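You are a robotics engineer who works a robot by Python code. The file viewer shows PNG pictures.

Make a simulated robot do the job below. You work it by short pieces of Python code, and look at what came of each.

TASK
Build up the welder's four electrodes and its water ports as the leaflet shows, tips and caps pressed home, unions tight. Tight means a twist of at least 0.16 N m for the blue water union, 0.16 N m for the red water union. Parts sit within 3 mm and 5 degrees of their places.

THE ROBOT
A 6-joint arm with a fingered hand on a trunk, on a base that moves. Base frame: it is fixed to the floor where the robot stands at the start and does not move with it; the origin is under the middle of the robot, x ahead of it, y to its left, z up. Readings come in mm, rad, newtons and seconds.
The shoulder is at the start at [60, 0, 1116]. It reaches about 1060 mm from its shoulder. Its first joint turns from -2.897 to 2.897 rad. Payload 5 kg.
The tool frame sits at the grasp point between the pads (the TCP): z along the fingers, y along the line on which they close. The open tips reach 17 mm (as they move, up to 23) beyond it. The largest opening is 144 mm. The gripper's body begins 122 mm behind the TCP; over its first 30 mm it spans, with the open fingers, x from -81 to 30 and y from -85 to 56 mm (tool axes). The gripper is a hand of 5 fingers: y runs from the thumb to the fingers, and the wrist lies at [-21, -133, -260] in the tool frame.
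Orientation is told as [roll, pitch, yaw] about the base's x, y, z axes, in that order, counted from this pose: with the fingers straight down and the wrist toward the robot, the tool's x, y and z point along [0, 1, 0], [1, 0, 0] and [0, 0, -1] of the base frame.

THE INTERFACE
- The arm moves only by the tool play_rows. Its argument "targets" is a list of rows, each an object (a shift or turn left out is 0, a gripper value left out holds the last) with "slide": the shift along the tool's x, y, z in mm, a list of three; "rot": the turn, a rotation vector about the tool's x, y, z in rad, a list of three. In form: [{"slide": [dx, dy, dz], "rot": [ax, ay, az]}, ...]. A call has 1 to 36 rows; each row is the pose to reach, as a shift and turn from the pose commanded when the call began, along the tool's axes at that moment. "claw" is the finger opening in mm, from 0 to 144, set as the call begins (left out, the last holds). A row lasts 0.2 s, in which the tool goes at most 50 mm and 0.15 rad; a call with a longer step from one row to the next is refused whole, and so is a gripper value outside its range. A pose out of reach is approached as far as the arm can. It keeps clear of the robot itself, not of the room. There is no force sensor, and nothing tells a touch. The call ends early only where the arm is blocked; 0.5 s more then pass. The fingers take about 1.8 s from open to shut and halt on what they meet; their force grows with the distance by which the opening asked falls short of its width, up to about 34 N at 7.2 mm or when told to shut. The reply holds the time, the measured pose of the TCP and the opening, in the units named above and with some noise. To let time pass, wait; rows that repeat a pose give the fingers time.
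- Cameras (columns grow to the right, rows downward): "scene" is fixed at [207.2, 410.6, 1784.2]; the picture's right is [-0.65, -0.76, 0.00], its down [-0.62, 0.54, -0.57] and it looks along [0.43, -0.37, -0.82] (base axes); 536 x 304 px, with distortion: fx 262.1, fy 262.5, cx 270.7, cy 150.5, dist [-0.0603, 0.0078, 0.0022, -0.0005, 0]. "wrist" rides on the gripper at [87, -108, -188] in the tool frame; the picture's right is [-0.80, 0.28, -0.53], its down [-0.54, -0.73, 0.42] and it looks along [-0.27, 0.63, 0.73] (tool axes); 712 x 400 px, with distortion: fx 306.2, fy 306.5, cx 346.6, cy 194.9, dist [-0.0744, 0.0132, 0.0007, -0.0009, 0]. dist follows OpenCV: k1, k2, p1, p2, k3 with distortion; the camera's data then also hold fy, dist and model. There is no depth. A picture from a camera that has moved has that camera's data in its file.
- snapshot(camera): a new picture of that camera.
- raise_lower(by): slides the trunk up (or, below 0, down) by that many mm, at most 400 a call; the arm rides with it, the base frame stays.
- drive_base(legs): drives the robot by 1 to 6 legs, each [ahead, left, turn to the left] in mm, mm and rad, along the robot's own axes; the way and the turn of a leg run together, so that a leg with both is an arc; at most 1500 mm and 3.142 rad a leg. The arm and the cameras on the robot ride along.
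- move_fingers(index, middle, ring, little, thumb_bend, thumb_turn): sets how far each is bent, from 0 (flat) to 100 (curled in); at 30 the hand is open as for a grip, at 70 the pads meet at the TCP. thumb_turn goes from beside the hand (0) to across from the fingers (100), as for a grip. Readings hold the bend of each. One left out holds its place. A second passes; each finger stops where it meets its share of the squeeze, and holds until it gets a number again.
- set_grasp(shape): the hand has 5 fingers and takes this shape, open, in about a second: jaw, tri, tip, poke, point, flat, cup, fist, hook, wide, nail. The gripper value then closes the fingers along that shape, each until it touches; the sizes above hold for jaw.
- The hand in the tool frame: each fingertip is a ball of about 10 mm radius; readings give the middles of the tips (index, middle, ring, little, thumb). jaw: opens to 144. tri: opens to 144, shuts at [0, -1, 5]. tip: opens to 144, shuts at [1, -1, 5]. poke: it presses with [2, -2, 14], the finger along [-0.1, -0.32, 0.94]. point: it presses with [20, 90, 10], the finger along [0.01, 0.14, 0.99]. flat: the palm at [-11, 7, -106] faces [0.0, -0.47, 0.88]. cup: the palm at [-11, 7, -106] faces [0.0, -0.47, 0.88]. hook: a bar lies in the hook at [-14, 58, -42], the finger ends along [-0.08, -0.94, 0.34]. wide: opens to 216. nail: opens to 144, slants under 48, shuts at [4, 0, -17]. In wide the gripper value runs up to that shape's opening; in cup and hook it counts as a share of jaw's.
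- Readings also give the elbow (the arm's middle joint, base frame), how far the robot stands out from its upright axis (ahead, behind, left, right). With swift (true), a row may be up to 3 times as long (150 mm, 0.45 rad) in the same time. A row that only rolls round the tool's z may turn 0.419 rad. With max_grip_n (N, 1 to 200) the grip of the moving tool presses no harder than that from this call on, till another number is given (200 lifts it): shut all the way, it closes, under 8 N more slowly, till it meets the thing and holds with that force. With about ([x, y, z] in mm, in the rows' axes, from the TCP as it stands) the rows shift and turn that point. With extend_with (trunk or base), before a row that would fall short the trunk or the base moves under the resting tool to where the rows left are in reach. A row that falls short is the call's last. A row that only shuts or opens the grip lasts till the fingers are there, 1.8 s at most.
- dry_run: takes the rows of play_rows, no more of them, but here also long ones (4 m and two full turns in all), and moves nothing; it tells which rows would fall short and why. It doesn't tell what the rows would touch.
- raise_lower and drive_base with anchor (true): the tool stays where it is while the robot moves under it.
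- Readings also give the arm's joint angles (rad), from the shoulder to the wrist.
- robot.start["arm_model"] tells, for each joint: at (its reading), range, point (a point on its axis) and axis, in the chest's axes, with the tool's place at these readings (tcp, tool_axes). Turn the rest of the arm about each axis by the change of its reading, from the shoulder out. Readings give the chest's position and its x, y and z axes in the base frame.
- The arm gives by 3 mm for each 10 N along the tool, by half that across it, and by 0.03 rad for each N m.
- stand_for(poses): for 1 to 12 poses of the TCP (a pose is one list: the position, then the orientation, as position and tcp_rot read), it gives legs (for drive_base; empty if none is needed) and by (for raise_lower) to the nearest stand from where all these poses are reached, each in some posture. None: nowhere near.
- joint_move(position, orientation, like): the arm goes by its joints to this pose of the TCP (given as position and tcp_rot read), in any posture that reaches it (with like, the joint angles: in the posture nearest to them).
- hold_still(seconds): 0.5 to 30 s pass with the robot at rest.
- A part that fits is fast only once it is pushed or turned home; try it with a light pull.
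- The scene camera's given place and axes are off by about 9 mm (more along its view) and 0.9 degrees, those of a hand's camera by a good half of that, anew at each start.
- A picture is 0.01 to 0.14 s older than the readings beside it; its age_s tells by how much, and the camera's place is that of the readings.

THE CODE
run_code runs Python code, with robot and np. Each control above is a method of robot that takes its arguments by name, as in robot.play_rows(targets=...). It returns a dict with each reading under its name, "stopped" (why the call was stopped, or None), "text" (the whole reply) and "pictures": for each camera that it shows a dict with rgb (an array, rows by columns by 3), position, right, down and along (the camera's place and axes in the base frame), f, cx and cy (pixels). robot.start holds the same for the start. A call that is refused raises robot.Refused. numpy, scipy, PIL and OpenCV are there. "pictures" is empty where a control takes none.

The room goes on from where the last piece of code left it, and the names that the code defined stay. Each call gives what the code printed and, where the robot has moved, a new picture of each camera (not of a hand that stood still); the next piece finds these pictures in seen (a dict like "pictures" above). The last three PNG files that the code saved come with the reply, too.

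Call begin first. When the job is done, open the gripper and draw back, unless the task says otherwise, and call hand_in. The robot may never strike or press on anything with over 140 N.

Request:
begin()

```text
The code runs in /workdir/runs/start0.
t: 0.0
position: [336.5, -306.3, 1133.8]
tcp_rot: [-0.001, 0.0, 0.001]
width: 143.7
shape: jaw
bend: [30.0, 30.0, 30.0, 30.0, 30.0, 97.0]
fingertips: [[8.9, 80.5, 4.9], [-16.4, 82.0, 6.5], [-38.8, 82.4, -0.4], [-60.9, 79.9, -26.4], [0.8, -83.7, 2.9]]
joint angles: [1.159, -0.244, 0.0, 2.091, 0.302, 1.302, -1.773]
elbow: [41.7, 45.0, 1469.7]
trunk travel left (down, up): [-525.0, 65.0]
robot x, y, heading: [1.2, -2.1, 0.004]
stands out: [444.0, 319.0, 319.0, 396.0]
chest position: [1.1, -0.7, 1116.4]
chest axes: [[1.0, 0.0, 0.0], [0.0, 1.0, 0.0002], [0.0, -0.0002, 1.0]]
at 0 s; pictures: scene, wrist
```

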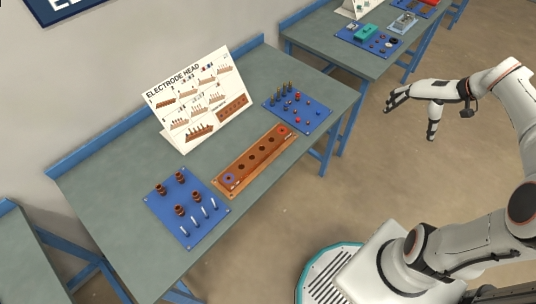

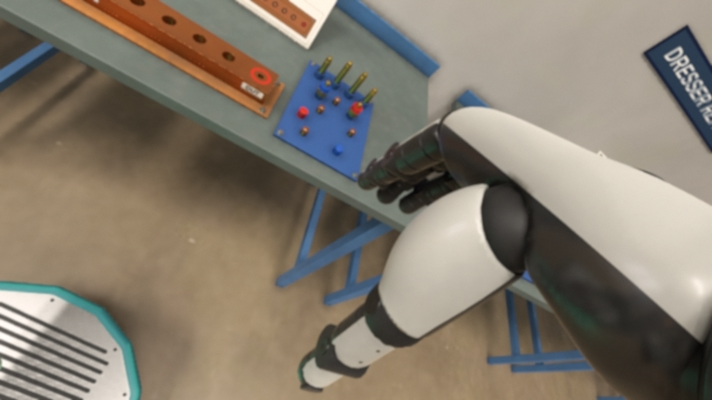

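```python
import json, time
from PIL import Image
import cv2
s=robot.start
for k,v in s.items():
    if k not in('pictures',): print(k, v)
for c,p in s['pictures'].items():
    print(c,{k:(v if k!='rgb' else v.shape) for k,v in p.items()})
im=Image.fromarray(s['pictures']['scene']['rgb'])
im.crop((120,30,350,260)).resize((1150,1150),Image.LANCZOS).save('a.png')
```

```text
stopped None
text t: 0.0
position: [336.5, -306.3, 1133.8]
tcp_rot: [-0.001, 0.0, 0.001]
width: 143.7
shape: jaw
bend: [30.0, 30.0, 30.0, 30.0, 30.0, 97.0]
fingertips: [[8.9, 80.5, 4.9], [-16.4, 82.0, 6.5], [-38.8, 82.4, -0.4], [-60.9, 79.9, -26.4], [0.8, -83.7, 2.9]]
joint angles: [1.159, -0.244, 0.0, 2.091, 0.302, 1.302, -1.773]
elbow: [41.7, 45.0, 1469.7]
trunk travel left (down, up): [-525.0, 65.0]
robot x, y, heading: [1.2, -2.1, 0.004]
stands out: [444.0, 319.0, 319.0, 396.0]
chest position: [1.1, -0.7, 1116.4]
chest axes: [[1.0, 0.0, 0.0], [0.0, 1.0, 0.0002], [0.0, -0.0002, 1.0]]
t 0.0
position [336.5, -306.3, 1133.8]
tcp_rot [-0.001, 0.0, 0.001]
width 143.7
shape jaw
bend [30.0, 30.0, 30.0, 30.0, 30.0, 97.0]
fingertips [[8.9, 80.5, 4.9], [-16.4, 82.0, 6.5], [-38.8, 82.4, -0.4], [-60.9, 79.9, -26.4], [0.8, -83.7, 2.9]]
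joint angles [1.159, -0.244, 0.0, 2.091, 0.302, 1.302, -1.773]
elbow [41.7, 45.0, 1469.7]
trunk travel left (down, up) [-525.0, 65.0]
robot x, y, heading [1.2, -2.1, 0.004]
stands out [444.0, 319.0, 319.0, 396.0]
chest position [1.1, -0.7, 1116.4]
chest axes [[1.0, 0.0, 0.0], [0.0, 1.0, 0.0002], [0.0, -0.0002, 1.0]]
arm_model {'at': [1.15855, -0.24417, 0.0, 2.09038, 0.30107, 1.30219, -1.77273], 'range': [[-2.86234, 2.86234], [-1.46608, 2.05949], [0.0, 0.0], [0.03491, 2.56563], [-2.86234, 2.86234], [-2.86234, 2.86234], [-3.00197, 3.00197]], 'point': [[60.0, 0.2, -171.4], [60.0, 0.3, 0.2], [49.7, 23.8, 103.2], [40.9, 43.9, 352.9], [95.8, -81.6, 354.9], [203.3, -327.6, 279.1], [245.5, -327.6, 223.2]], 'axis': [[0.0, -0.0002, -1.0], [0.9162, 0.4006, -0.0001], [0.0, 0.0, 0.0], [0.9162, 0.4006, -0.0001], [0.3855, -0.8818, -0.2717], [0.9785, -0.1736, 0.1112], [0.6019, -0.0001, -0.7986]], 'slides': [False, False, False, False, False, False, False], 'tcp': [336.7, -306.3, 18.9], 'tool_axes': [[0.0, 1.0, -0.0002], [1.0, 0.0, 0.0001], [0.0001, -0.0002, -1.0]]}
scene {'position': array([ 207.2,  410.6, 1784.2]), 'right': array([-0.6532, -0.7572,  0.    ]), 'down': array([-0.6244,  0.5386, -0.5657]), 'along': array([ 0.4284, -0.3695, -0.8246]), 'f': 262.1, 'cx': 270.7, 'cy': 150.5, 'fy': 262.5, 'dist': array([-0.0603,  0.0078,  0.0022, -0.0005,  0.    ]), 'model': 'radial', 'age_s': 0.046, 'rgb': (304, 536, 3)}
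wrist {'position': array([ 229.1, -219.6, 1323.8]), 'right': array([ 0.2823, -0.7966,  0.5346]), 'down': array([-0.726 , -0.5417, -0.4237]), 'along': array([ 0.6271, -0.2685, -0.7312]), 'f': 306.2, 'cx': 346.6, 'cy': 194.9, 'fy': 306.5, 'dist': array([-0.0744,  0.0132,  0.0007, -0.0009,  0.    ]), 'model': 'radial', 'age_s': 0.032, 'rgb': (400, 712, 3)}
at 0 s; pictures: a.png
```

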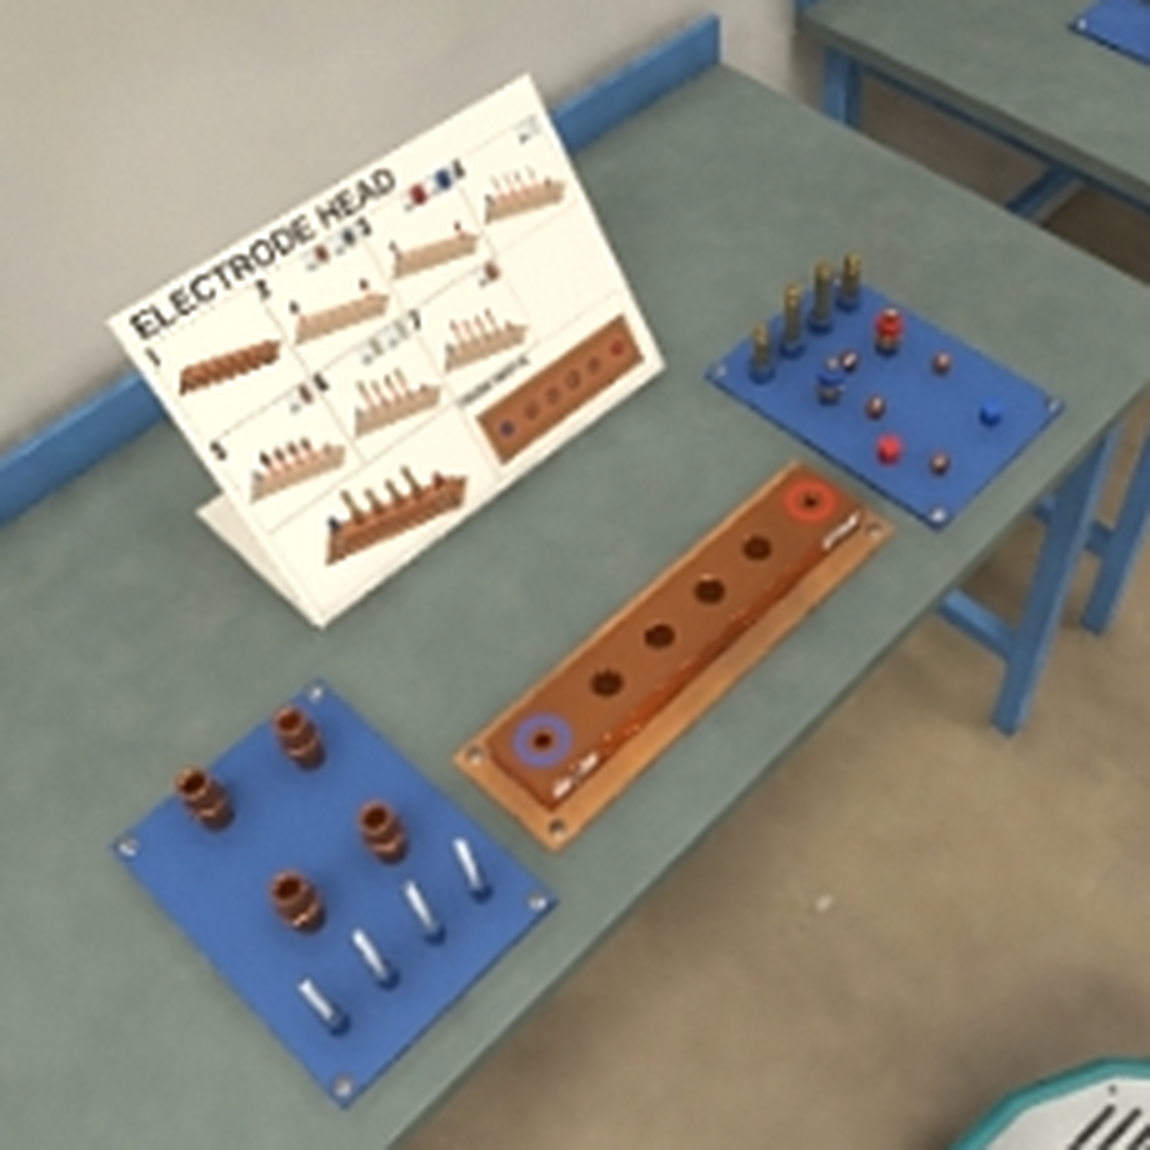

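```python
from scipy.spatial.transform import Rotation as Rot
np.set_printoptions(precision=2,suppress=True,linewidth=160)
R0=np.array([[0,1,0],[1,0,0],[0,0,-1.]]).T
def rpy2R(r): return Rot.from_euler('xyz',r).as_matrix()@R0
def R2rpy(R): return Rot.from_matrix(R@R0.T).as_euler('xyz')
def camR(p):
    M=np.array([p['right'],p['down'],p['along']],float).T
    u,_,vt=np.linalg.svd(M); return u@vt
def camK(p): return np.array([[p['f'],0,p['cx']],[0,p['fy'],p['cy']],[0,0,1.]])
def ray(p,uv):
    n=cv2.undistortPointsIter(np.array([[uv]],float),camK(p),np.array(p['dist'],float),None,None,(3,50,1e-9))[0,0]
    d=camR(p)@np.array([n[0],n[1],1.]); return np.array(p['position'],float),d/np.linalg.norm(d)
def onz(p,uv,z):
    o,d=ray(p,uv); return o+d*(z-o[2])/d[2]
def proj(p,X):
    X=np.atleast_2d(np.array(X,float)); c=(X-p['position'])@camR(p)
    r=cv2.projectPoints(c,np.zeros(3),np.zeros(3),camK(p),np.array(p['dist'],float))[0][:,0]
    return r if len(r)>1 else r[0]
def tri(obs):
    A=np.zeros((3,3));b=np.zeros(3)
    for p,uv in obs:
        o,d=ray(p,uv);M=np.eye(3)-np.outer(d,d);A+=M;b+=M@o
    X=np.linalg.solve(A,b)
    return X,[np.round(proj(p,X)-uv,1) for p,uv in obs]
def crop(p,box,k=4,name='a.png',grid=0):
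    im=Image.fromarray(p['rgb'] if isinstance(p,dict) else p).crop(box)
    im=im.resize((im.width*k,im.height*k),Image.BICUBIC)
    if grid:
        from PIL import ImageDraw
        d=ImageDraw.Draw(im)
        for x in range((box[0]//grid+1)*grid,box[2],grid):
            X=(x-box[0]+.5)*k; d.line([(X,0),(X,8)],fill=(255,255,0)); d.text((X+2,8),str(x),fill=(255,255,0))
        for y in range((box[1]//grid+1)*grid,box[3],grid):
            Y=(y-box[1]+.5)*k; d.line([(0,Y),(8,Y)],fill=(255,255,0)); d.text((10,Y-4),str(y),fill=(255,255,0))
    if name: im.save(name)
    return im
S0=s['pictures']['scene'];W0=s['pictures']['wrist']
def sc(x,y): return (120+x/5-.5,30+y/5-.5)
print(tri([(S0,sc(810,500)),(W0,(261,75.5))]))
print(tri([(S0,sc(938,515)),(W0,(280,132))]))
print(tri([(S0,sc(990,412)),(W0,(338,150))]))
print(tri([(S0,sc(890,448)),(W0,(303,112))]))
crop(W0,(220,30,420,200),5,grid=20)
```

```text
(array([ 738.09, -110.27,  879.63]), [array([-0.1, -1.6]), array([-3. ,  1.5])])
(array([ 667.32, -205.35,  848.24]), [array([-0.1, -1.6]), array([-3.2,  1.7])])
(array([ 719.11, -329.71,  854.51]), [array([ 0.1, -1.3]), array([-2.6,  1.1])])
(array([ 746.78, -220.93,  859.21]), [array([-0. , -1.4]), array([-2.7,  1.3])])
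at 0 s; pictures: a.png
```

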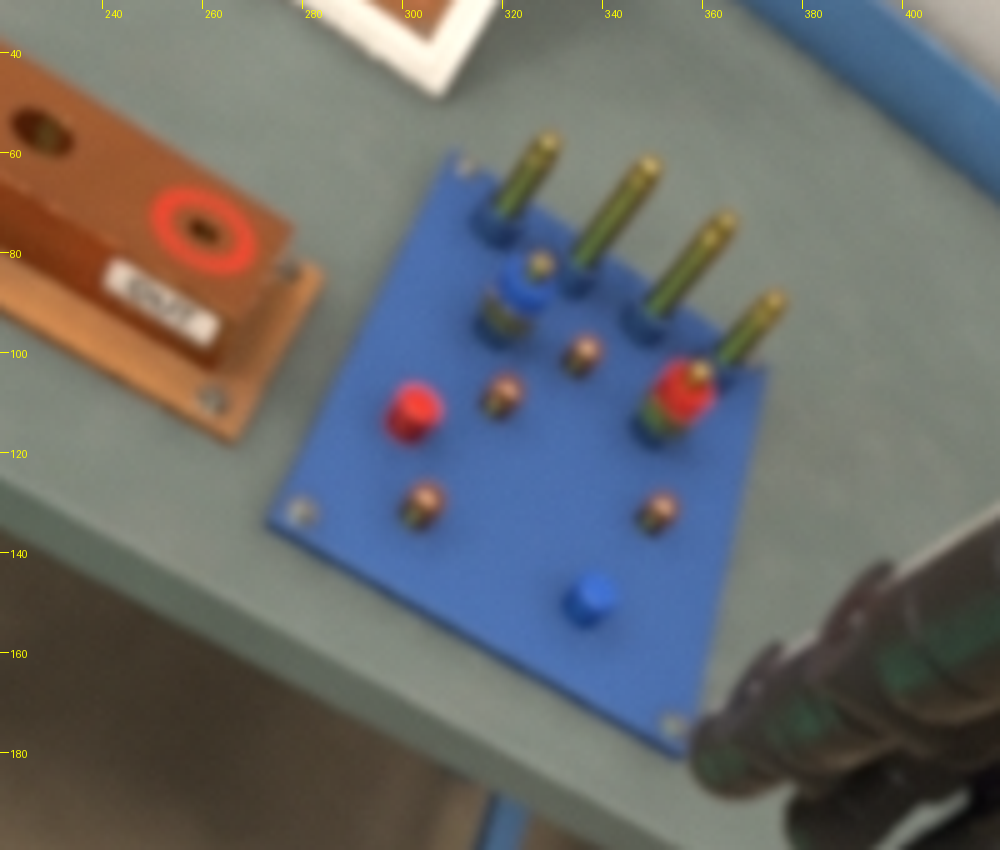

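```python
for n,uv,z in [('leaf BL',(320,625),842),('leaf BR',(663,367),842),('blue port',(542,740),880),('red',(810,500),880),('h1',(607,683),880),('h4',(757,548),880),
 ('trayL',(125,848),848),('trayL',(317,691),848),('trayL',(538,902),848),('trayL',(343,1087),848),('trayR',(718,371),848),('trayR',(1054,406),848),('edge',(390,1149),842),('edge',(1149,370),842),('back',(718,65),842),('leaf back',(200,512),842)]:
    print(n,onz(S0,sc(*uv),z))
for z in (1000,1050,1100): print(onz(S0,sc(108,320),z),onz(S0,sc(527,73),z))
```

```text
leaf BL [928.27 288.56 842.  ]
leaf BR [ 975.51 -129.44  842.  ]
blue port [689.51 215.77 880.  ]
red [ 730.99 -104.42  880.  ]
h1 [697.71 145.78 880.  ]
h4 [721.45 -34.12 880.  ]
trayL [841.54 512.47 848.  ]
trayL [867.21 324.89 848.  ]
trayL [595.94 291.83 848.  ]
trayL [573.58 475.63 848.  ]
trayR [ 930.64 -163.77  848.  ]
trayR [ 681.85 -381.78  848.  ]
edge [518.92 473.1  842.  ]
edge [ 655.55 -497.27  842.  ]
back [1339.81 -504.54  842.  ]
leaf back [1112.96  310.16  842.  ]
[1211.86  289.67 1000.  ] [1268.12 -194.84 1000.  ]
[1147.8   297.38 1050.  ] [1200.48 -156.24 1050.  ]
[1083.75  305.09 1100.  ] [1132.84 -117.63 1100.  ]
at 0 s; pictures: none, as the robot has not moved
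```

```python
class St: pass
st=St(); st.p=np.array(s['position'],float); st.R=rpy2R([0,0,0]); st.last=s
def rows_to(p,R,step=40,astep=0.12,p0=None,R0_=None):
    # rows relative to commanded pose
    p0=st.p if p0 is None else p0; Ra=st.R if R0_ is None else R0_
    dp=np.array(p,float)-p0; rv=Rot.from_matrix(Ra.T@R).as_rotvec()
    n=max(1,int(np.ceil(max(np.linalg.norm(dp)/step,np.linalg.norm(rv)/astep))))
    return [(p0+dp*i/n, Ra@Rot.from_rotvec(rv*i/n).as_matrix()) for i in range(1,n+1)]
def rel(poses):
    return [{'slide':[float(x) for x in st.R.T@(p-st.p)],'rot':[float(x) for x in Rot.from_matrix(st.R.T@R).as_rotvec()]} for p,R in poses]
def meas(r=None):
    r=r or st.last; return np.array(r['position'],float),rpy2R(r['tcp_rot'])
def play(poses,claw=None,quiet=False,**kw):
    r=None
    for i in range(0,len(poses),36):
        ch=poses[i:i+36]; rows=rel(ch)
        if claw is not None and i==0:
            for q in rows: q['claw']=float(claw)
        r=robot.play_rows(targets=rows,**kw); st.last=r
        st.p,st.R=np.array(ch[-1][0],float),ch[-1][1]
        if r['stopped']:
            print('STOPPED',r['stopped'],r['text']); st.p,st.R=meas(r); break
    if not quiet: rep()
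    return r
def rep():
    r=st.last; p,R=meas(r)
    print('t',r['t'],'pos',p,'err',p-st.p,'rot err(mrad)',1000*Rot.from_matrix(R@st.R.T).as_rotvec(),'w',r['width'])
def go(p,R=None,claw=None,step=40,astep=0.12,quiet=False,**kw):
    R=st.R if R is None else R
    return play(rows_to(p,R,step,astep),claw,quiet,**kw)
def dry(p,R):
    r=robot.dry_run(targets=rel([(np.array(p,float),R)])); return r['text']
CAMP=np.array([87,-108,-188.]); CAMR=R0.T@camR(W0)
print(CAMR, R0.T@(W0['position']-np.array(s['position'])))
def campose(cpos,R): return np.array(cpos,float)-R@CAMP
Rv=rpy2R([0,-0.15,0.45])
print((Rv@CAMR).T)
pv=campose([700,60,1200],Rv);print(pv)
print(dry(pv,Rv))
```

```text
[[-0.8  -0.54 -0.27]
 [ 0.28 -0.73  0.63]
 [-0.53  0.42  0.73]] [  86.7 -107.4 -190. ]
[[ 0.53 -0.63  0.57]
 [-0.35 -0.77 -0.53]
 [ 0.77  0.08 -0.63]]
[ 859.3    40.33 1030.25]
every row is in reach
fingertips at the last pose, as now bent (base frame): [[928.0, 83.0, 1038.0], [940.0, 61.0, 1037.0], [950.0, 41.0, 1044.0], [954.0, 18.0, 1069.0], [786.0, 5.0, 1016.0]]
at 0 s; pictures: scene, wrist
```

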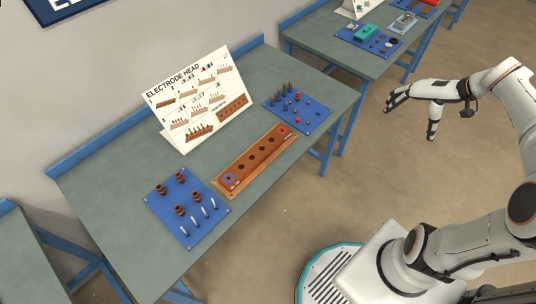

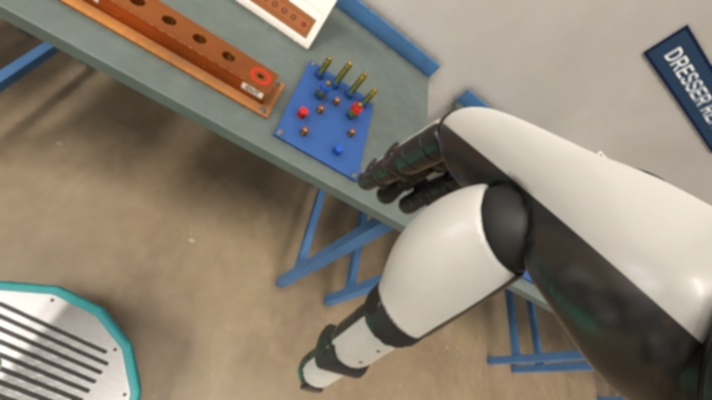

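```python
st.p=np.array([336.6,-306.3,1134.5])
Rv=rpy2R([0,-0.05,0.2]); pv=campose([720,-30,1230],Rv); print(pv, dry(pv,Rv))
r=go([600,-150,1150],Rv)
r=go(pv,Rv)
print(r['text'])
```

```text
[ 852.21  -91.97 1047.63] every row is in reach
fingertips at the last pose, as now bent (base frame): [[930.0, -67.0, 1047.0], [936.0, -92.0, 1046.0], [941.0, -114.0, 1052.0], [941.0, -136.0, 1078.0], [771.0, -109.0, 1041.0]]
t 2.9 pos [ 599.2 -147.8 1150.2] err [-0.8  2.2  0.2] rot err(mrad) [0.58 2.16 2.05] w 143.8
t 4.7 pos [ 853.2  -92.3 1047.4] err [ 0.99 -0.33 -0.23] rot err(mrad) [-0.64 13.14  2.09] w 143.9
t: 4.7
position: [853.2, -92.3, 1047.4]
tcp_rot: [0.002, -0.037, 0.202]
width: 143.9
shape: jaw
bend: [30.0, 30.0, 30.0, 30.0, 30.0, 97.0]
fingertips: [[8.9, 80.5, 4.9], [-16.4, 82.0, 6.5], [-38.8, 82.4, -0.4], [-61.0, 80.2, -26.7], [0.8, -83.7, 2.9]]
joint angles: [0.215, 0.714, 0.0, 1.086, 0.168, 0.862, -0.853]
elbow: [317.1, -57.9, 1360.2]
joints allow a turn about the tool's z of: [1.571, -0.524]
trunk travel left (down, up): [-525.0, 65.0]
robot x, y, heading: [1.2, -2.1, 0.004]
stands out: [961.0, 319.0, 319.0, 319.0]
chest position: [1.6, -0.4, 1114.6]
chest axes: [[1.0, -0.0001, -0.0018], [0.0001, 1.0, 0.0], [0.0018, 0.0, 1.0]]
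at 5 s; pictures: scene, wrist
```

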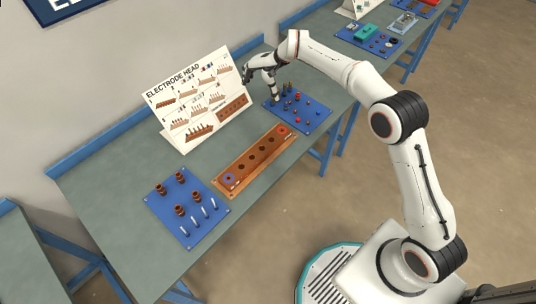

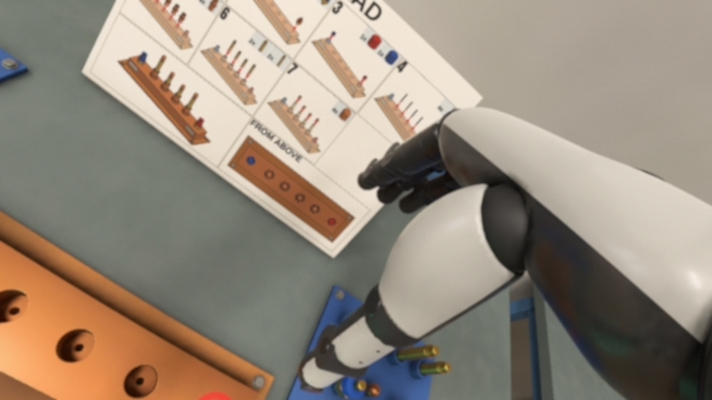

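```python
W1=seen['wrist'];S1=seen['scene']
views={'W0':W0,'W1':W1}
BL=tri([(S0,sc(320,625)),(W1,(82,71))]);BR=tri([(S0,sc(663,367)),(W1,(333,258)),(W0,(307,48.5))]);TR=tri([(S0,sc(527,73)),(W1,(482,98))])
print(BL,BR,TR)
crop(W1,(70,0,490,270),3)
```

```text
(array([936.62, 288.6 , 838.79]), [array([-0.8, -0.8]), array([-2.2,  2.9])]) (array([ 983.96, -138.  ,  841.58]), [array([ 0.3, -1.7]), array([-2.5, -0.9]), array([-1.5,  1.3])]) (array([1122.73, -116.3 , 1110.9 ]), [array([ 0.7, -1.1]), array([-4.6, -0.8])])
at 5 s; pictures: a.png
```

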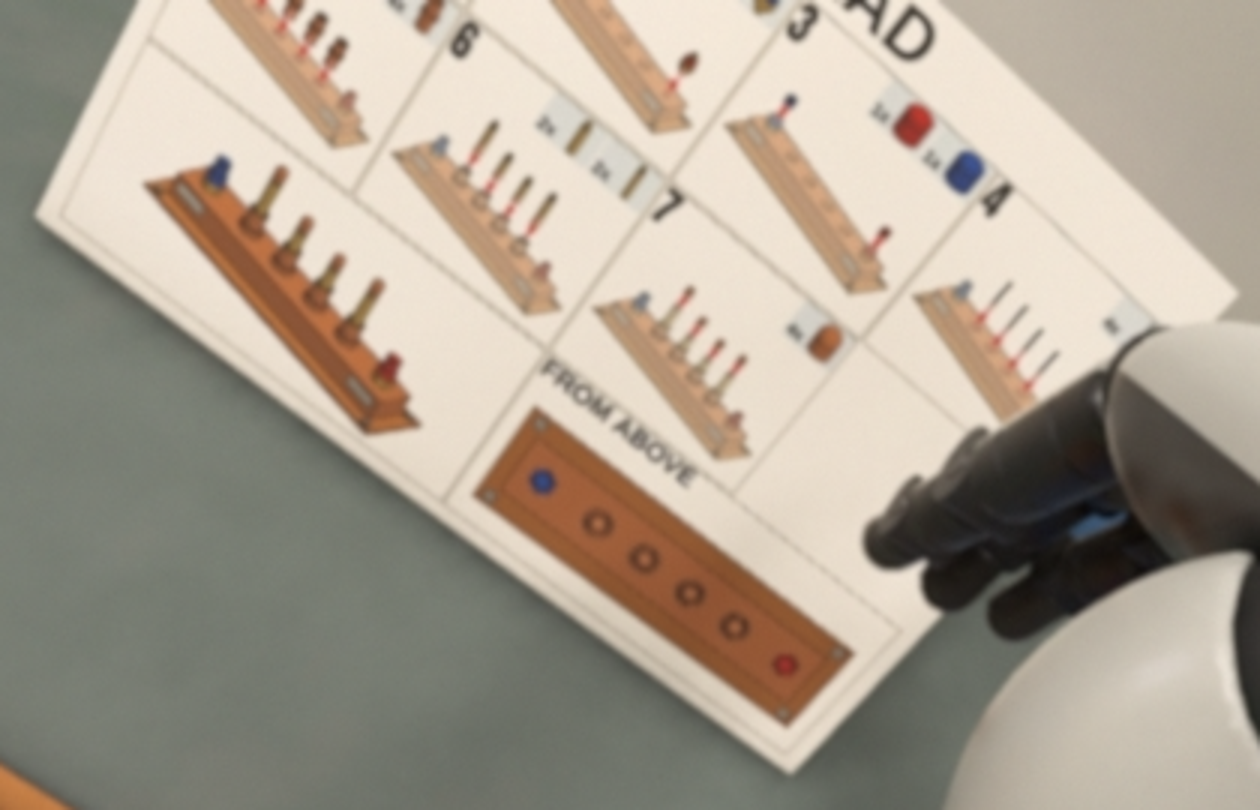

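```python
LB=BL[0];Lu=(BR[0]-BL[0]);LW=np.linalg.norm(Lu);Lu/=LW;Lv=TR[0]-BR[0];Lv-=Lu*(Lv@Lu);LH=np.linalg.norm(Lv);Lv/=LH;Ln=np.cross(Lu,Lv);print(LW,LH,Ln)
r=robot.set_grasp(shape='tip'); print(r['text'])
r=go(st.p,claw=0);print(r['text'])
def look(target,dist,R,uv=(230,150)):
    d=np.array([(uv[0]-346.6)/306.2,(uv[1]-194.9)/306.5,1]);d/=np.linalg.norm(d);d=R@CAMR@d
    return campose(np.array(target)-d*dist,R),d
for rp in ([0,-0.3,0.0],[0,-0.3,0.2],[0,-0.4,0.1],[0.2,-0.4,0.1]):
    R=rpy2R(rp);p,d=look(LB+Lu*130+Lv*200,270,R);print(rp,p,d,d@Ln,'clear',(p-LB)@Ln,(p+R@[0,60,-40]-LB)@Ln,dry(p,R))
```

```text
429.23018047447283 303.70416346118395 [-0.88 -0.09  0.46]
t: 5.6
position: [853.7, -92.7, 1047.8]
tcp_rot: [-0.003, -0.049, 0.2]
width: 136.5
shape: tip
bend: [31.0, 91.0, 93.0, 93.0, 31.0, 97.0]
fingertips: [[-0.6, 81.4, 3.8], [-13.1, -3.9, -63.2], [-36.0, -10.6, -72.9], [-52.8, -13.4, -79.8], [0.8, -83.7, 2.9]]
joint angles: [0.216, 0.707, 0.0, 1.098, 0.18, 0.843, -0.855]
elbow: [312.9, -53.8, 1357.7]
trunk travel left (down, up): [-525.0, 65.0]
robot x, y, heading: [1.2, -2.1, 0.004]
stands out: [946.0, 319.0, 319.0, 319.0]
chest position: [1.4, -0.4, 1114.6]
chest axes: [[1.0, 0.0, -0.0017], [0.0, 1.0, 0.0], [0.0017, 0.0, 1.0]]
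Traceback (most recent call last):
  File "code7", line 4, in <module>
    r=go(st.p,claw=0);print(r['text'])
  File "code4", line 31, in go
    return play(rows_to(p,R,step,astep),claw,quiet,**kw)
  File "code4", line 20, in play
    r=robot.play_rows(targets=rows,**kw); st.last=r
Refused: a row must be an object with the names that the interface gives
at 6 s; pictures: scene, wrist
```

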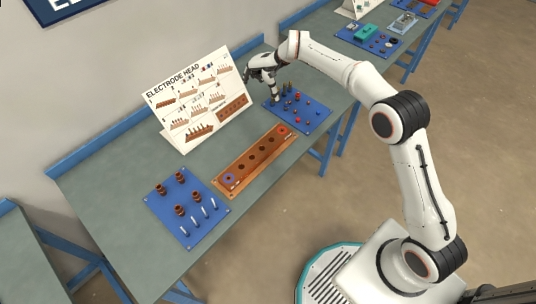

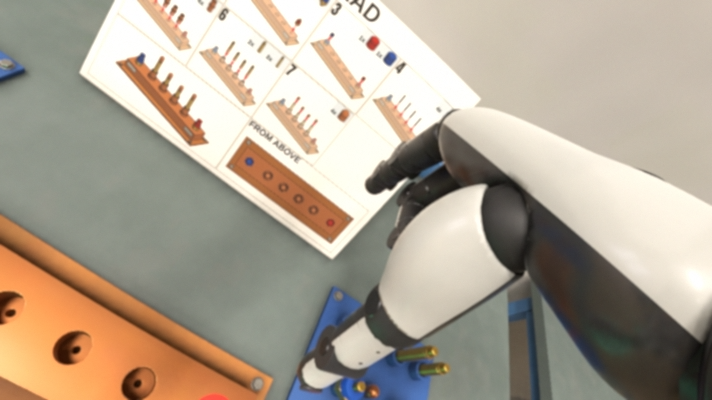

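```python
def play(poses,claw=None,quiet=False,**kw):
    r=None
    for i in range(0,len(poses),36):
        ch=poses[i:i+36]; rows=rel(ch); k=dict(kw)
        if claw is not None and i==0: k['claw']=float(claw)
        r=robot.play_rows(targets=rows,**k); st.last=r
        st.p,st.R=np.array(ch[-1][0],float),ch[-1][1]
        if r['stopped']:
            print('STOPPED',r['stopped'],r['text']); st.p,st.R=meas(r); break
    if not quiet: rep()
    return r
r=go(st.p,claw=0);print(r['text'], r['pictures'].keys())
def look(target,dist,R,uv=(230,150)):
    d=np.array([(uv[0]-346.6)/306.2,(uv[1]-194.9)/306.5,1]);d/=np.linalg.norm(d);d=R@CAMR@d
    return campose(np.array(target)-d*dist,R),d
for rp in ([0,-0.3,0.0],[0,-0.3,0.2],[0,-0.4,0.1],[0.2,-0.4,0.1]):
    R=rpy2R(rp);p,d=look(LB+Lu*130+Lv*200,270,R);print(rp,p,d,d@Ln,'clear',(p-LB)@Ln,(p+R@[0,60,-40]-LB)@Ln,dry(p,R))
```

```text
t 12.7 pos [ 852.5  -92.7 1046.9] err [ 0.29 -0.73 -0.73] rot err(mrad) [-1.57  2.74 -0.05] w 0.0
t: 12.7
position: [852.5, -92.7, 1046.9]
tcp_rot: [-0.001, -0.047, 0.2]
width: 0.0
shape: tip
bend: [68.0, 93.0, 95.0, 96.0, 70.0, 100.0]
fingertips: [[2.3, 6.6, 6.2], [-13.7, -5.8, -66.6], [-35.3, -9.7, -78.2], [-51.6, -10.5, -88.6], [0.9, -12.0, 5.2]]
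joint angles: [0.216, 0.709, 0.0, 1.096, 0.18, 0.845, -0.857]
elbow: [313.8, -57.1, 1357.1]
joints allow a turn about the tool's z of: [1.571, -0.524]
trunk travel left (down, up): [-525.0, 65.0]
robot x, y, heading: [1.2, -2.1, 0.004]
stands out: [914.0, 319.0, 319.0, 319.0]
chest position: [1.4, -0.4, 1114.6]
chest axes: [[1.0, 0.0, -0.0017], [0.0, 1.0, 0.0], [0.0017, 0.0, 1.0]] dict_keys([])
[0, -0.3, 0.0] [ 987.44   55.19 1031.51] [ 0.79  0.11 -0.6 ] -0.9863326005021827 clear 66.35854781762299 52.083020879921655 every row is in reach
fingertips at the last pose, as now bent (base frame): [[996.0, 57.0, 1028.0], [962.0, 42.0, 1094.0], [955.0, 20.0, 1103.0], [951.0, 3.0, 1112.0], [978.0, 56.0, 1023.0]]
[0, -0.3, 0.2] [1011.49   46.52 1031.51] [ 0.76  0.26 -0.6 ] -0.9686133070271674 clear 45.96812598445702 31.63512620042149 every row is in reach
fingertips at the last pose, as now bent (base frame): [[1020.0, 50.0, 1028.0], [989.0, 28.0, 1094.0], [987.0, 6.0, 1103.0], [986.0, -12.0, 1112.0], [1002.0, 45.0, 1023.0]]
[0, -0.4, 0.1] [ 998.08   50.14 1025.92] [ 0.83  0.19 -0.52] -0.9927233262983459 clear 54.86968913190088 47.48808620295164 every row is in reach
fingertips at the last pose, as now bent (base frame): [[1007.0, 53.0, 1023.0], [968.0, 34.0, 1085.0], [962.0, 11.0, 1094.0], [959.0, -6.0, 1103.0], [989.0, 50.0, 1017.0]]
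[0.2, -0.4, 0.1] [1007.58   47.38 1004.22] [ 0.8   0.35 -0.48] -0.9651181139883513 clear 36.73379862789114 28.787817523573914 every row is in reach
fingertips at the last pose, as now bent (base frame): [[1016.0, 51.0, 1002.0], [980.0, 18.0, 1060.0], [977.0, -6.0, 1064.0], [975.0, -25.0, 1070.0], [998.0, 48.0, 995.0]]
at 13 s; pictures: scene, wrist
```

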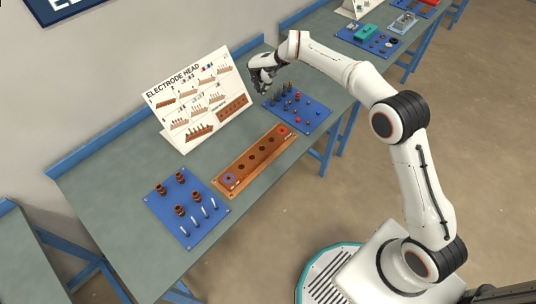

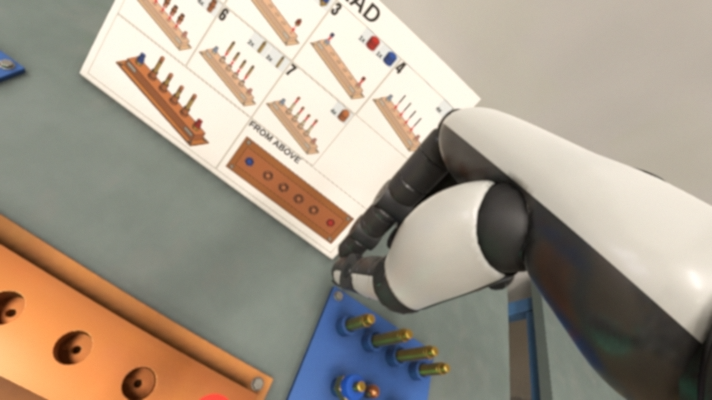

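```python
def snap(cam='wrist',name=None):
    r=robot.snapshot(camera=cam); p=r['pictures'][cam]; p['reading']={k:v for k,v in r.items() if k!='pictures'}
    if name: views[name]=p
    return p
def rect(p,O,U,V,w,h,k=3):
    xs,ys=np.meshgrid(np.arange(int(w*k))/k,np.arange(int(h*k))[::-1]/k)
    X=O+xs[...,None]*U+ys[...,None]*V
    c=(X-p['position'])@camR(p); x=c[...,0]/c[...,2];y=c[...,1]/c[...,2];r2=x*x+y*y;k1,k2,p1,p2,k3=p['dist']
    g=1+k1*r2+k2*r2*r2
    u=p['f']*(x*g+2*p1*x*y+p2*(r2+2*x*x))+p['cx'];v=p['fy']*(y*g+p1*(r2+2*y*y)+2*p2*x*y)+p['cy']
    return cv2.remap(p['rgb'],u.astype('f4'),v.astype('f4'),cv2.INTER_CUBIC)
R=rpy2R([0,-0.3,0.0])
p,d=look(LB+Lu*110+Lv*200,270,R)
go(p+Ln*60,R); go(p,R,step=20); robot.hold_still(seconds=0.5)
v=snap(name='L1'); print(v['reading'].keys())
Image.fromarray(rect(v,LB,Lu,Lv,LW,LH)).save('a.png')
p,d=look(LB+Lu*290+Lv*200,270,R);go(p,R,step=25);robot.hold_still(seconds=0.5)
v=snap(name='L2');Image.fromarray(rect(v,LB,Lu,Lv,LW,LH)).save('b.png')
```

```text
t 14.9 pos [ 932.9   67.  1059.3] err [ 0.58 -2.38  0.21] rot err(mrad) [ 0.  1. -1.] w 0.0
t 16.2 pos [ 983.5   75.  1030.4] err [-1.73 -0.07 -0.98] rot err(mrad) [ 0.  2. -0.] w 0.0
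dict_keys(['stopped', 'text', 'taken'])
t 19.5 pos [1003.1 -103.6 1033.9] err [-1.98  0.23  1.35] rot err(mrad) [-0.96 -2.   -1.3 ] w 0.0
at 20 s; pictures: scene, wrist, a.png, b.png
```

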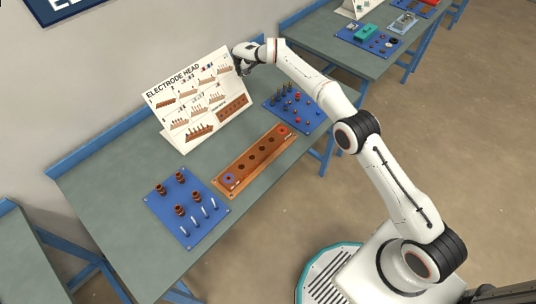

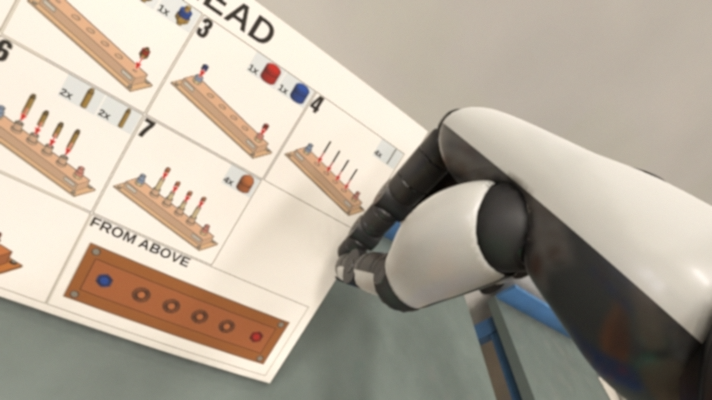

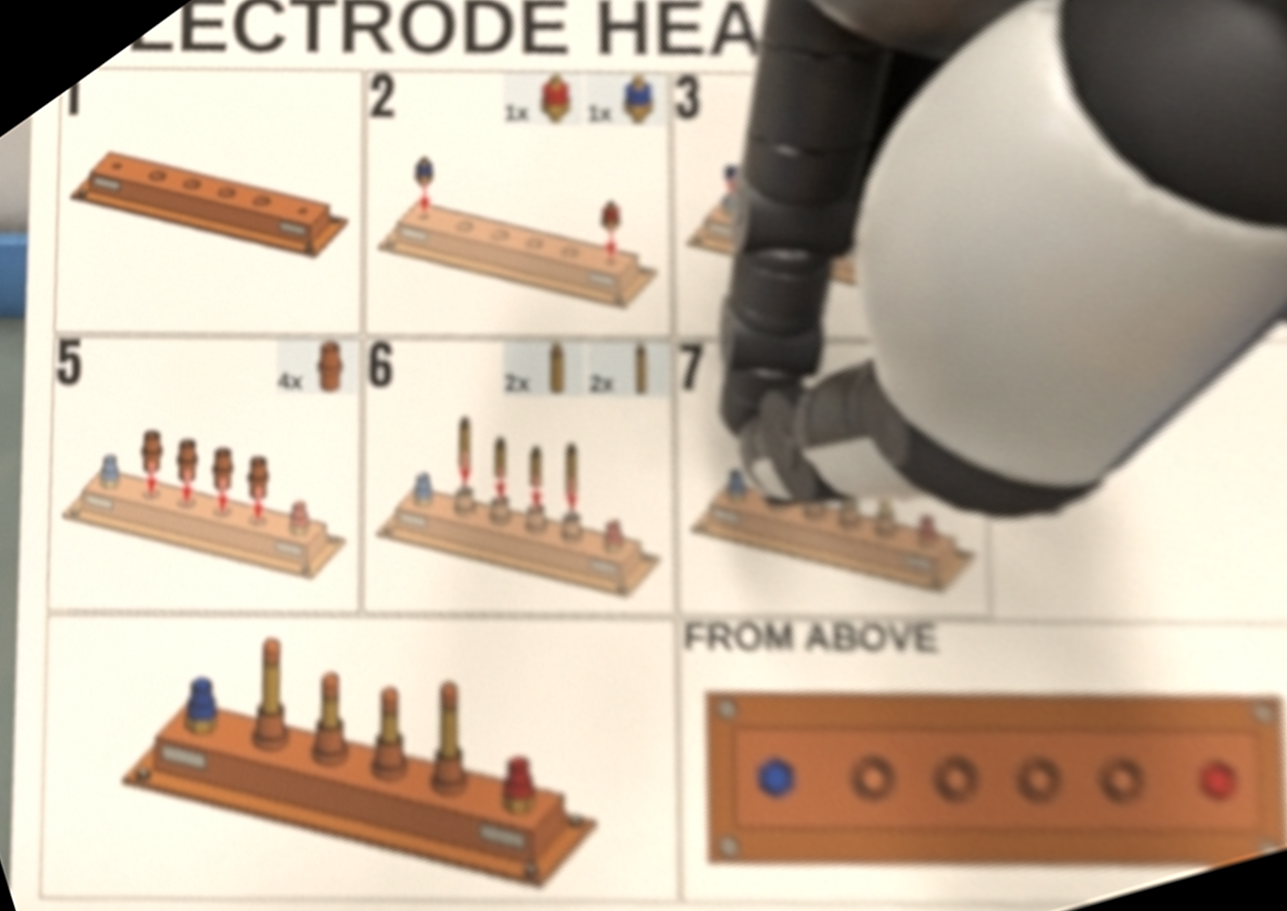

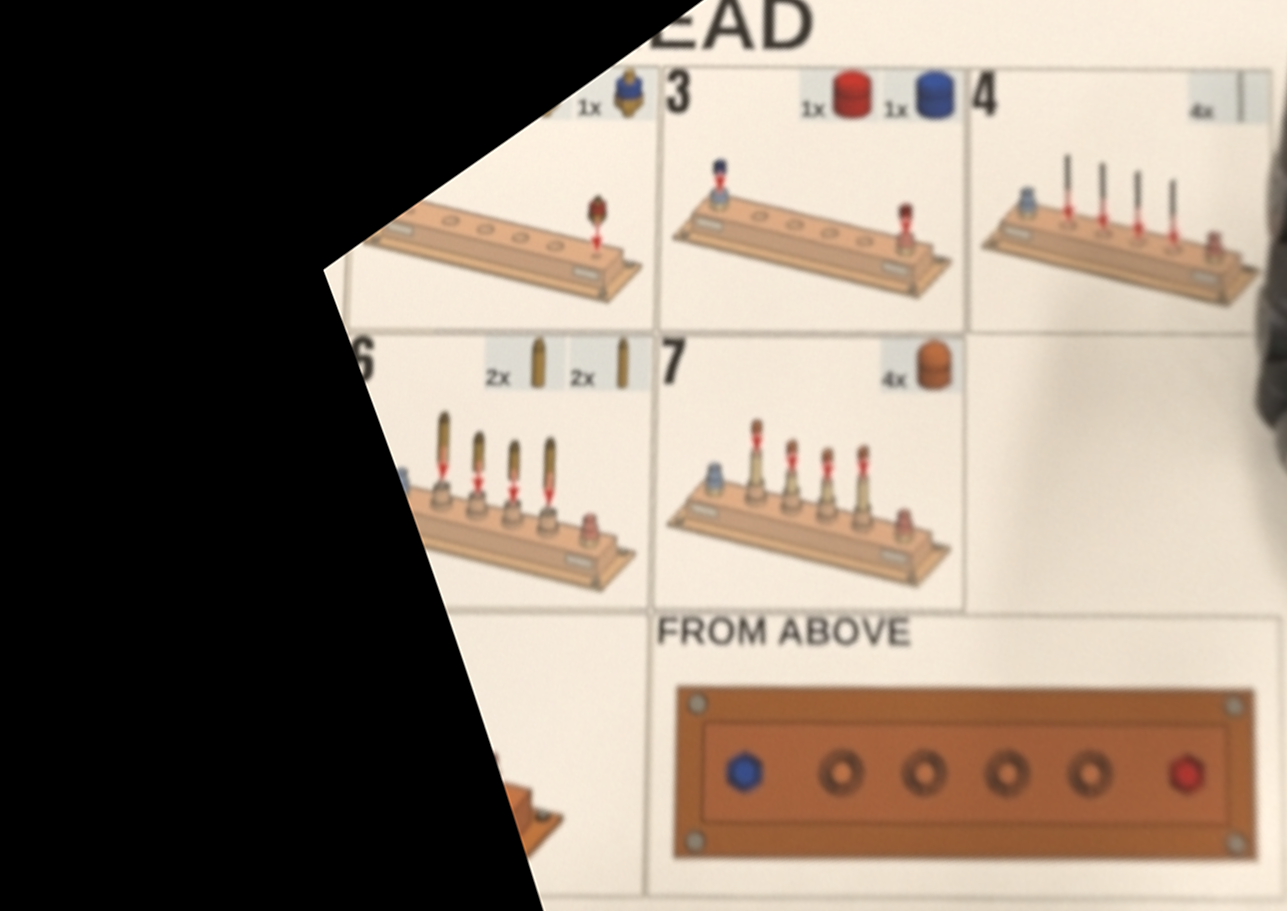

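```python
go(st.p+Ln*80+[-40,0,0],quiet=True)
R=rpy2R([0,0,0]);p,d=look([800,-270,850],330,R,uv=(230,200));print(p)
go(p+[0,0,40],R);go(p,R);
P=[];C=[]
for i in range(6):
    r=robot.hold_still(seconds=0.5);P.append(r['position']+r['tcp_rot']); v=snap();C.append(np.r_[v['position'],v['along']*1000,v['right']*1000])
P=np.array(P);P[:,3:]*=1000;print(P);print(np.array(C)); print(v['reading'])
views['R1']=v
crop(v,(60,60,400,340),4,grid=20)
```

```text
[ 751.5  -364.96  952.42]
t 23.8 pos [ 749.2 -366.3  994. ] err [-2.3  -1.34  1.58] rot err(mrad) [-0.  2.  3.] w 0.0
t 24.5 pos [ 750.1 -365.1  951. ] err [-1.4  -0.14 -1.42] rot err(mrad) [0.99 2.   5.  ] w 0.0
[[ 751.  -365.3  950.3    0.     2.     5. ]
 [ 751.  -365.2  950.4    0.     2.     5. ]
 [ 751.  -365.2  950.4    0.     2.     5. ]
 [ 751.  -365.2  950.4    0.     2.     5. ]
 [ 751.  -365.2  950.4    0.     2.     5. ]
 [ 751.  -365.2  950.4    0.     2.     5. ]]
[[ 644.3 -277.8 1139.6  627.3 -266.5 -731.7  286.6 -794.6  535.2]
 [ 644.2 -277.7 1139.7  627.4 -266.6 -731.6  286.4 -794.6  535.2]
 [ 644.3 -277.7 1139.7  627.4 -266.6 -731.7  286.5 -794.6  535.2]
 [ 644.3 -277.7 1139.7  627.3 -266.6 -731.7  286.5 -794.6  535.2]
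 [ 644.3 -277.7 1139.7  627.3 -266.6 -731.7  286.5 -794.6  535.2]
 [ 644.3 -277.7 1139.7  627.3 -266.6 -731.7  286.5 -794.6  535.2]]
{'stopped': None, 'text': 'taken', 'taken': ''}
at 28 s; pictures: scene, wrist, a.png
```

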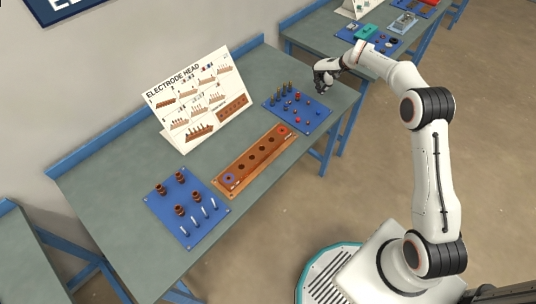

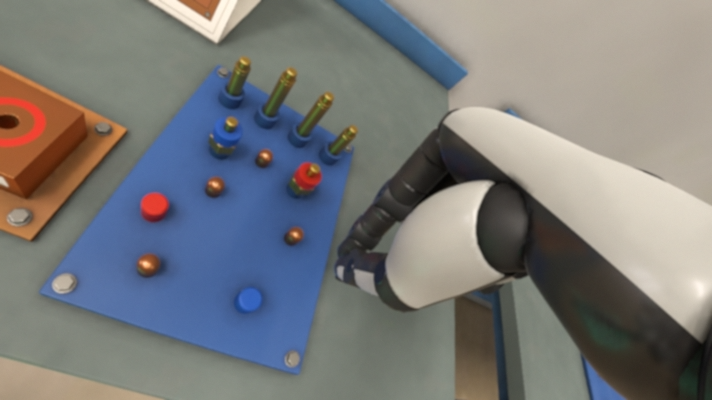

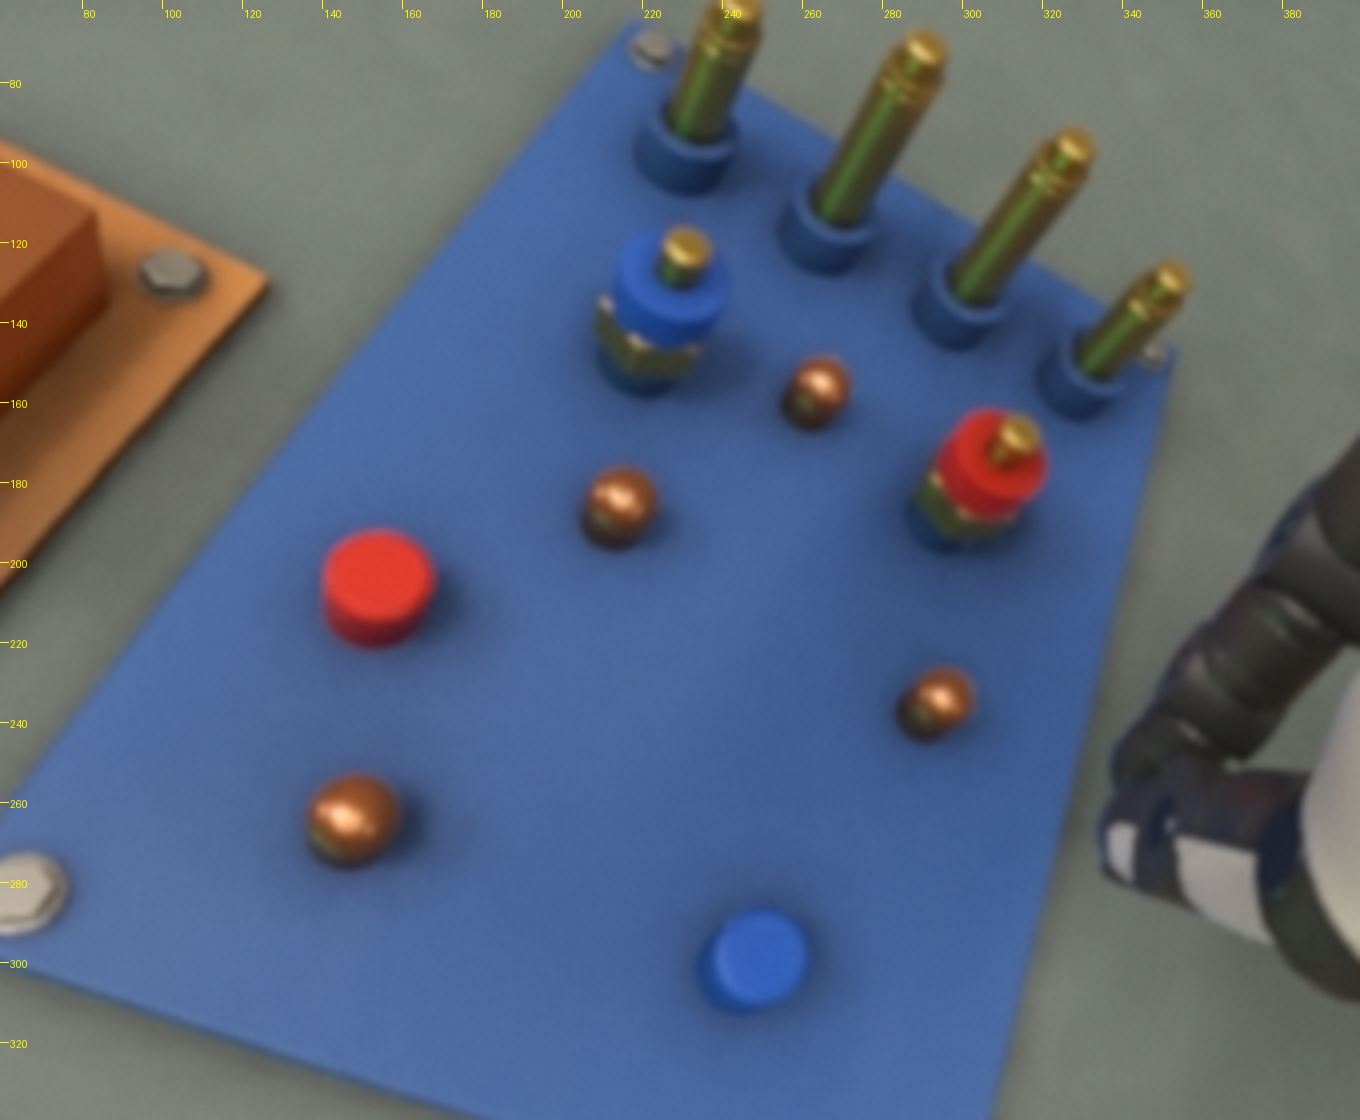

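```python
def shot(name=None,n=3,wait=0.5):
    r=robot.hold_still(seconds=wait); st.last=r
    ps=[snap() for i in range(n)]
    p=dict(ps[-1]); p['rgb']=np.clip(np.mean([q['rgb'].astype('f4') for q in ps],0)+.5,0,255).astype('u1')
    p['reading']={k:v for k,v in r.items() if k not in('pictures','text')}; p['cmd']=(st.p.copy(),st.R.copy())
    if name: views[name]=p
    return p
def safe(p,R):
    pts=[p+R@q for q in ([0,0,16],[0,60,-40],[0,-40,-20],[-60,30,-60])]
    return min(q[2] for q in pts), min((q-LB)@Ln for q in pts)
plan=[]
for nm,tg,dist,rp,uv in [('R2',[810,-270,860],330,[0,0,0.7],(240,200)),('R3',[800,-270,860],330,[0,0,-0.55],(220,190)),('R4',[810,-270,860],340,[-0.25,0.3,0.1],(220,200)),
   ('R5',[810,-270,860],340,[0.2,-0.35,0.2],(220,200)),('R6',[810,-270,860],330,[0,0,1.3],(220,200)),
   ('B1',[728,-80,880],300,[0,0,0.9],(240,220)),('B2',[725,-60,880],290,[0,0,0.0],(240,220)),('B3',[710,50,880],330,[-0.1,0.2,0.4],(200,220)),('B4',[710,50,880],310,[0,0,-0.5],(220,200)),
   ('B5',[700,180,880],300,[0,0,0.0],(220,220)),('B6',[700,180,880],300,[0,0,0.9],(220,220)),('B7',[700,160,880],320,[0.2,-0.35,0.4],(220,220))]:
    R=rpy2R(rp);p,d=look(tg,dist,R,uv);print(nm,p,safe(p,R),dry(p,R)[:40].split('\n')[0]);plan.append((nm,p,R))
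```

```text
R2 [ 825.45 -370.65  960.05] (np.float64(944.049268144719), np.float64(190.91298280164443)) would fall short: row 1 (row 1: the arm 
R3 [ 699.83 -335.49  960.3 ] (np.float64(944.3005885198102), np.float64(300.47242520512435)) every row is in reach
R4 [ 810.86 -342.3  1003.7 ] (np.float64(988.8937488609037), np.float64(194.7728506941794)) would fall short: row 1 (row 1: the arm 
R5 [ 759.45 -406.51  928.46] (np.float64(913.7289367640514), np.float64(251.54296974550311)) every row is in reach
R6 [ 897.3  -339.84  964.51] (np.float64(948.513354350091), np.float64(120.7930911178645)) would fall short: row 1 (row 1: the arm 
B1 [ 773.   -147.1   960.93] (np.float64(944.925666895321), np.float64(213.1604649332851)) every row is in reach
B2 [ 704.84 -137.29  951.96] (np.float64(935.9614779988103), np.float64(262.63139799244607)) every row is in reach
B3 [ 751.67  -35.84 1007.01] (np.float64(991.4092486852655), np.float64(228.4613534630905)) every row is in reach
B4 [630.69 -22.73 966.79] (np.float64(950.7852722682674), np.float64(333.2012359704267)) every row is in reach
B5 [683.35  88.44 964.84] (np.float64(948.8377164550652), np.float64(266.1239079833504)) every row is in reach
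B6 [761.37 110.04 964.84] (np.float64(948.8377164550652), np.float64(200.84450065282567)) every row is in reach
B7 [695.3   38.05 949.15] (np.float64(934.4171591226376), np.float64(275.57762478692416)) every row is in reach
at 28 s; pictures: scene, wrist
```

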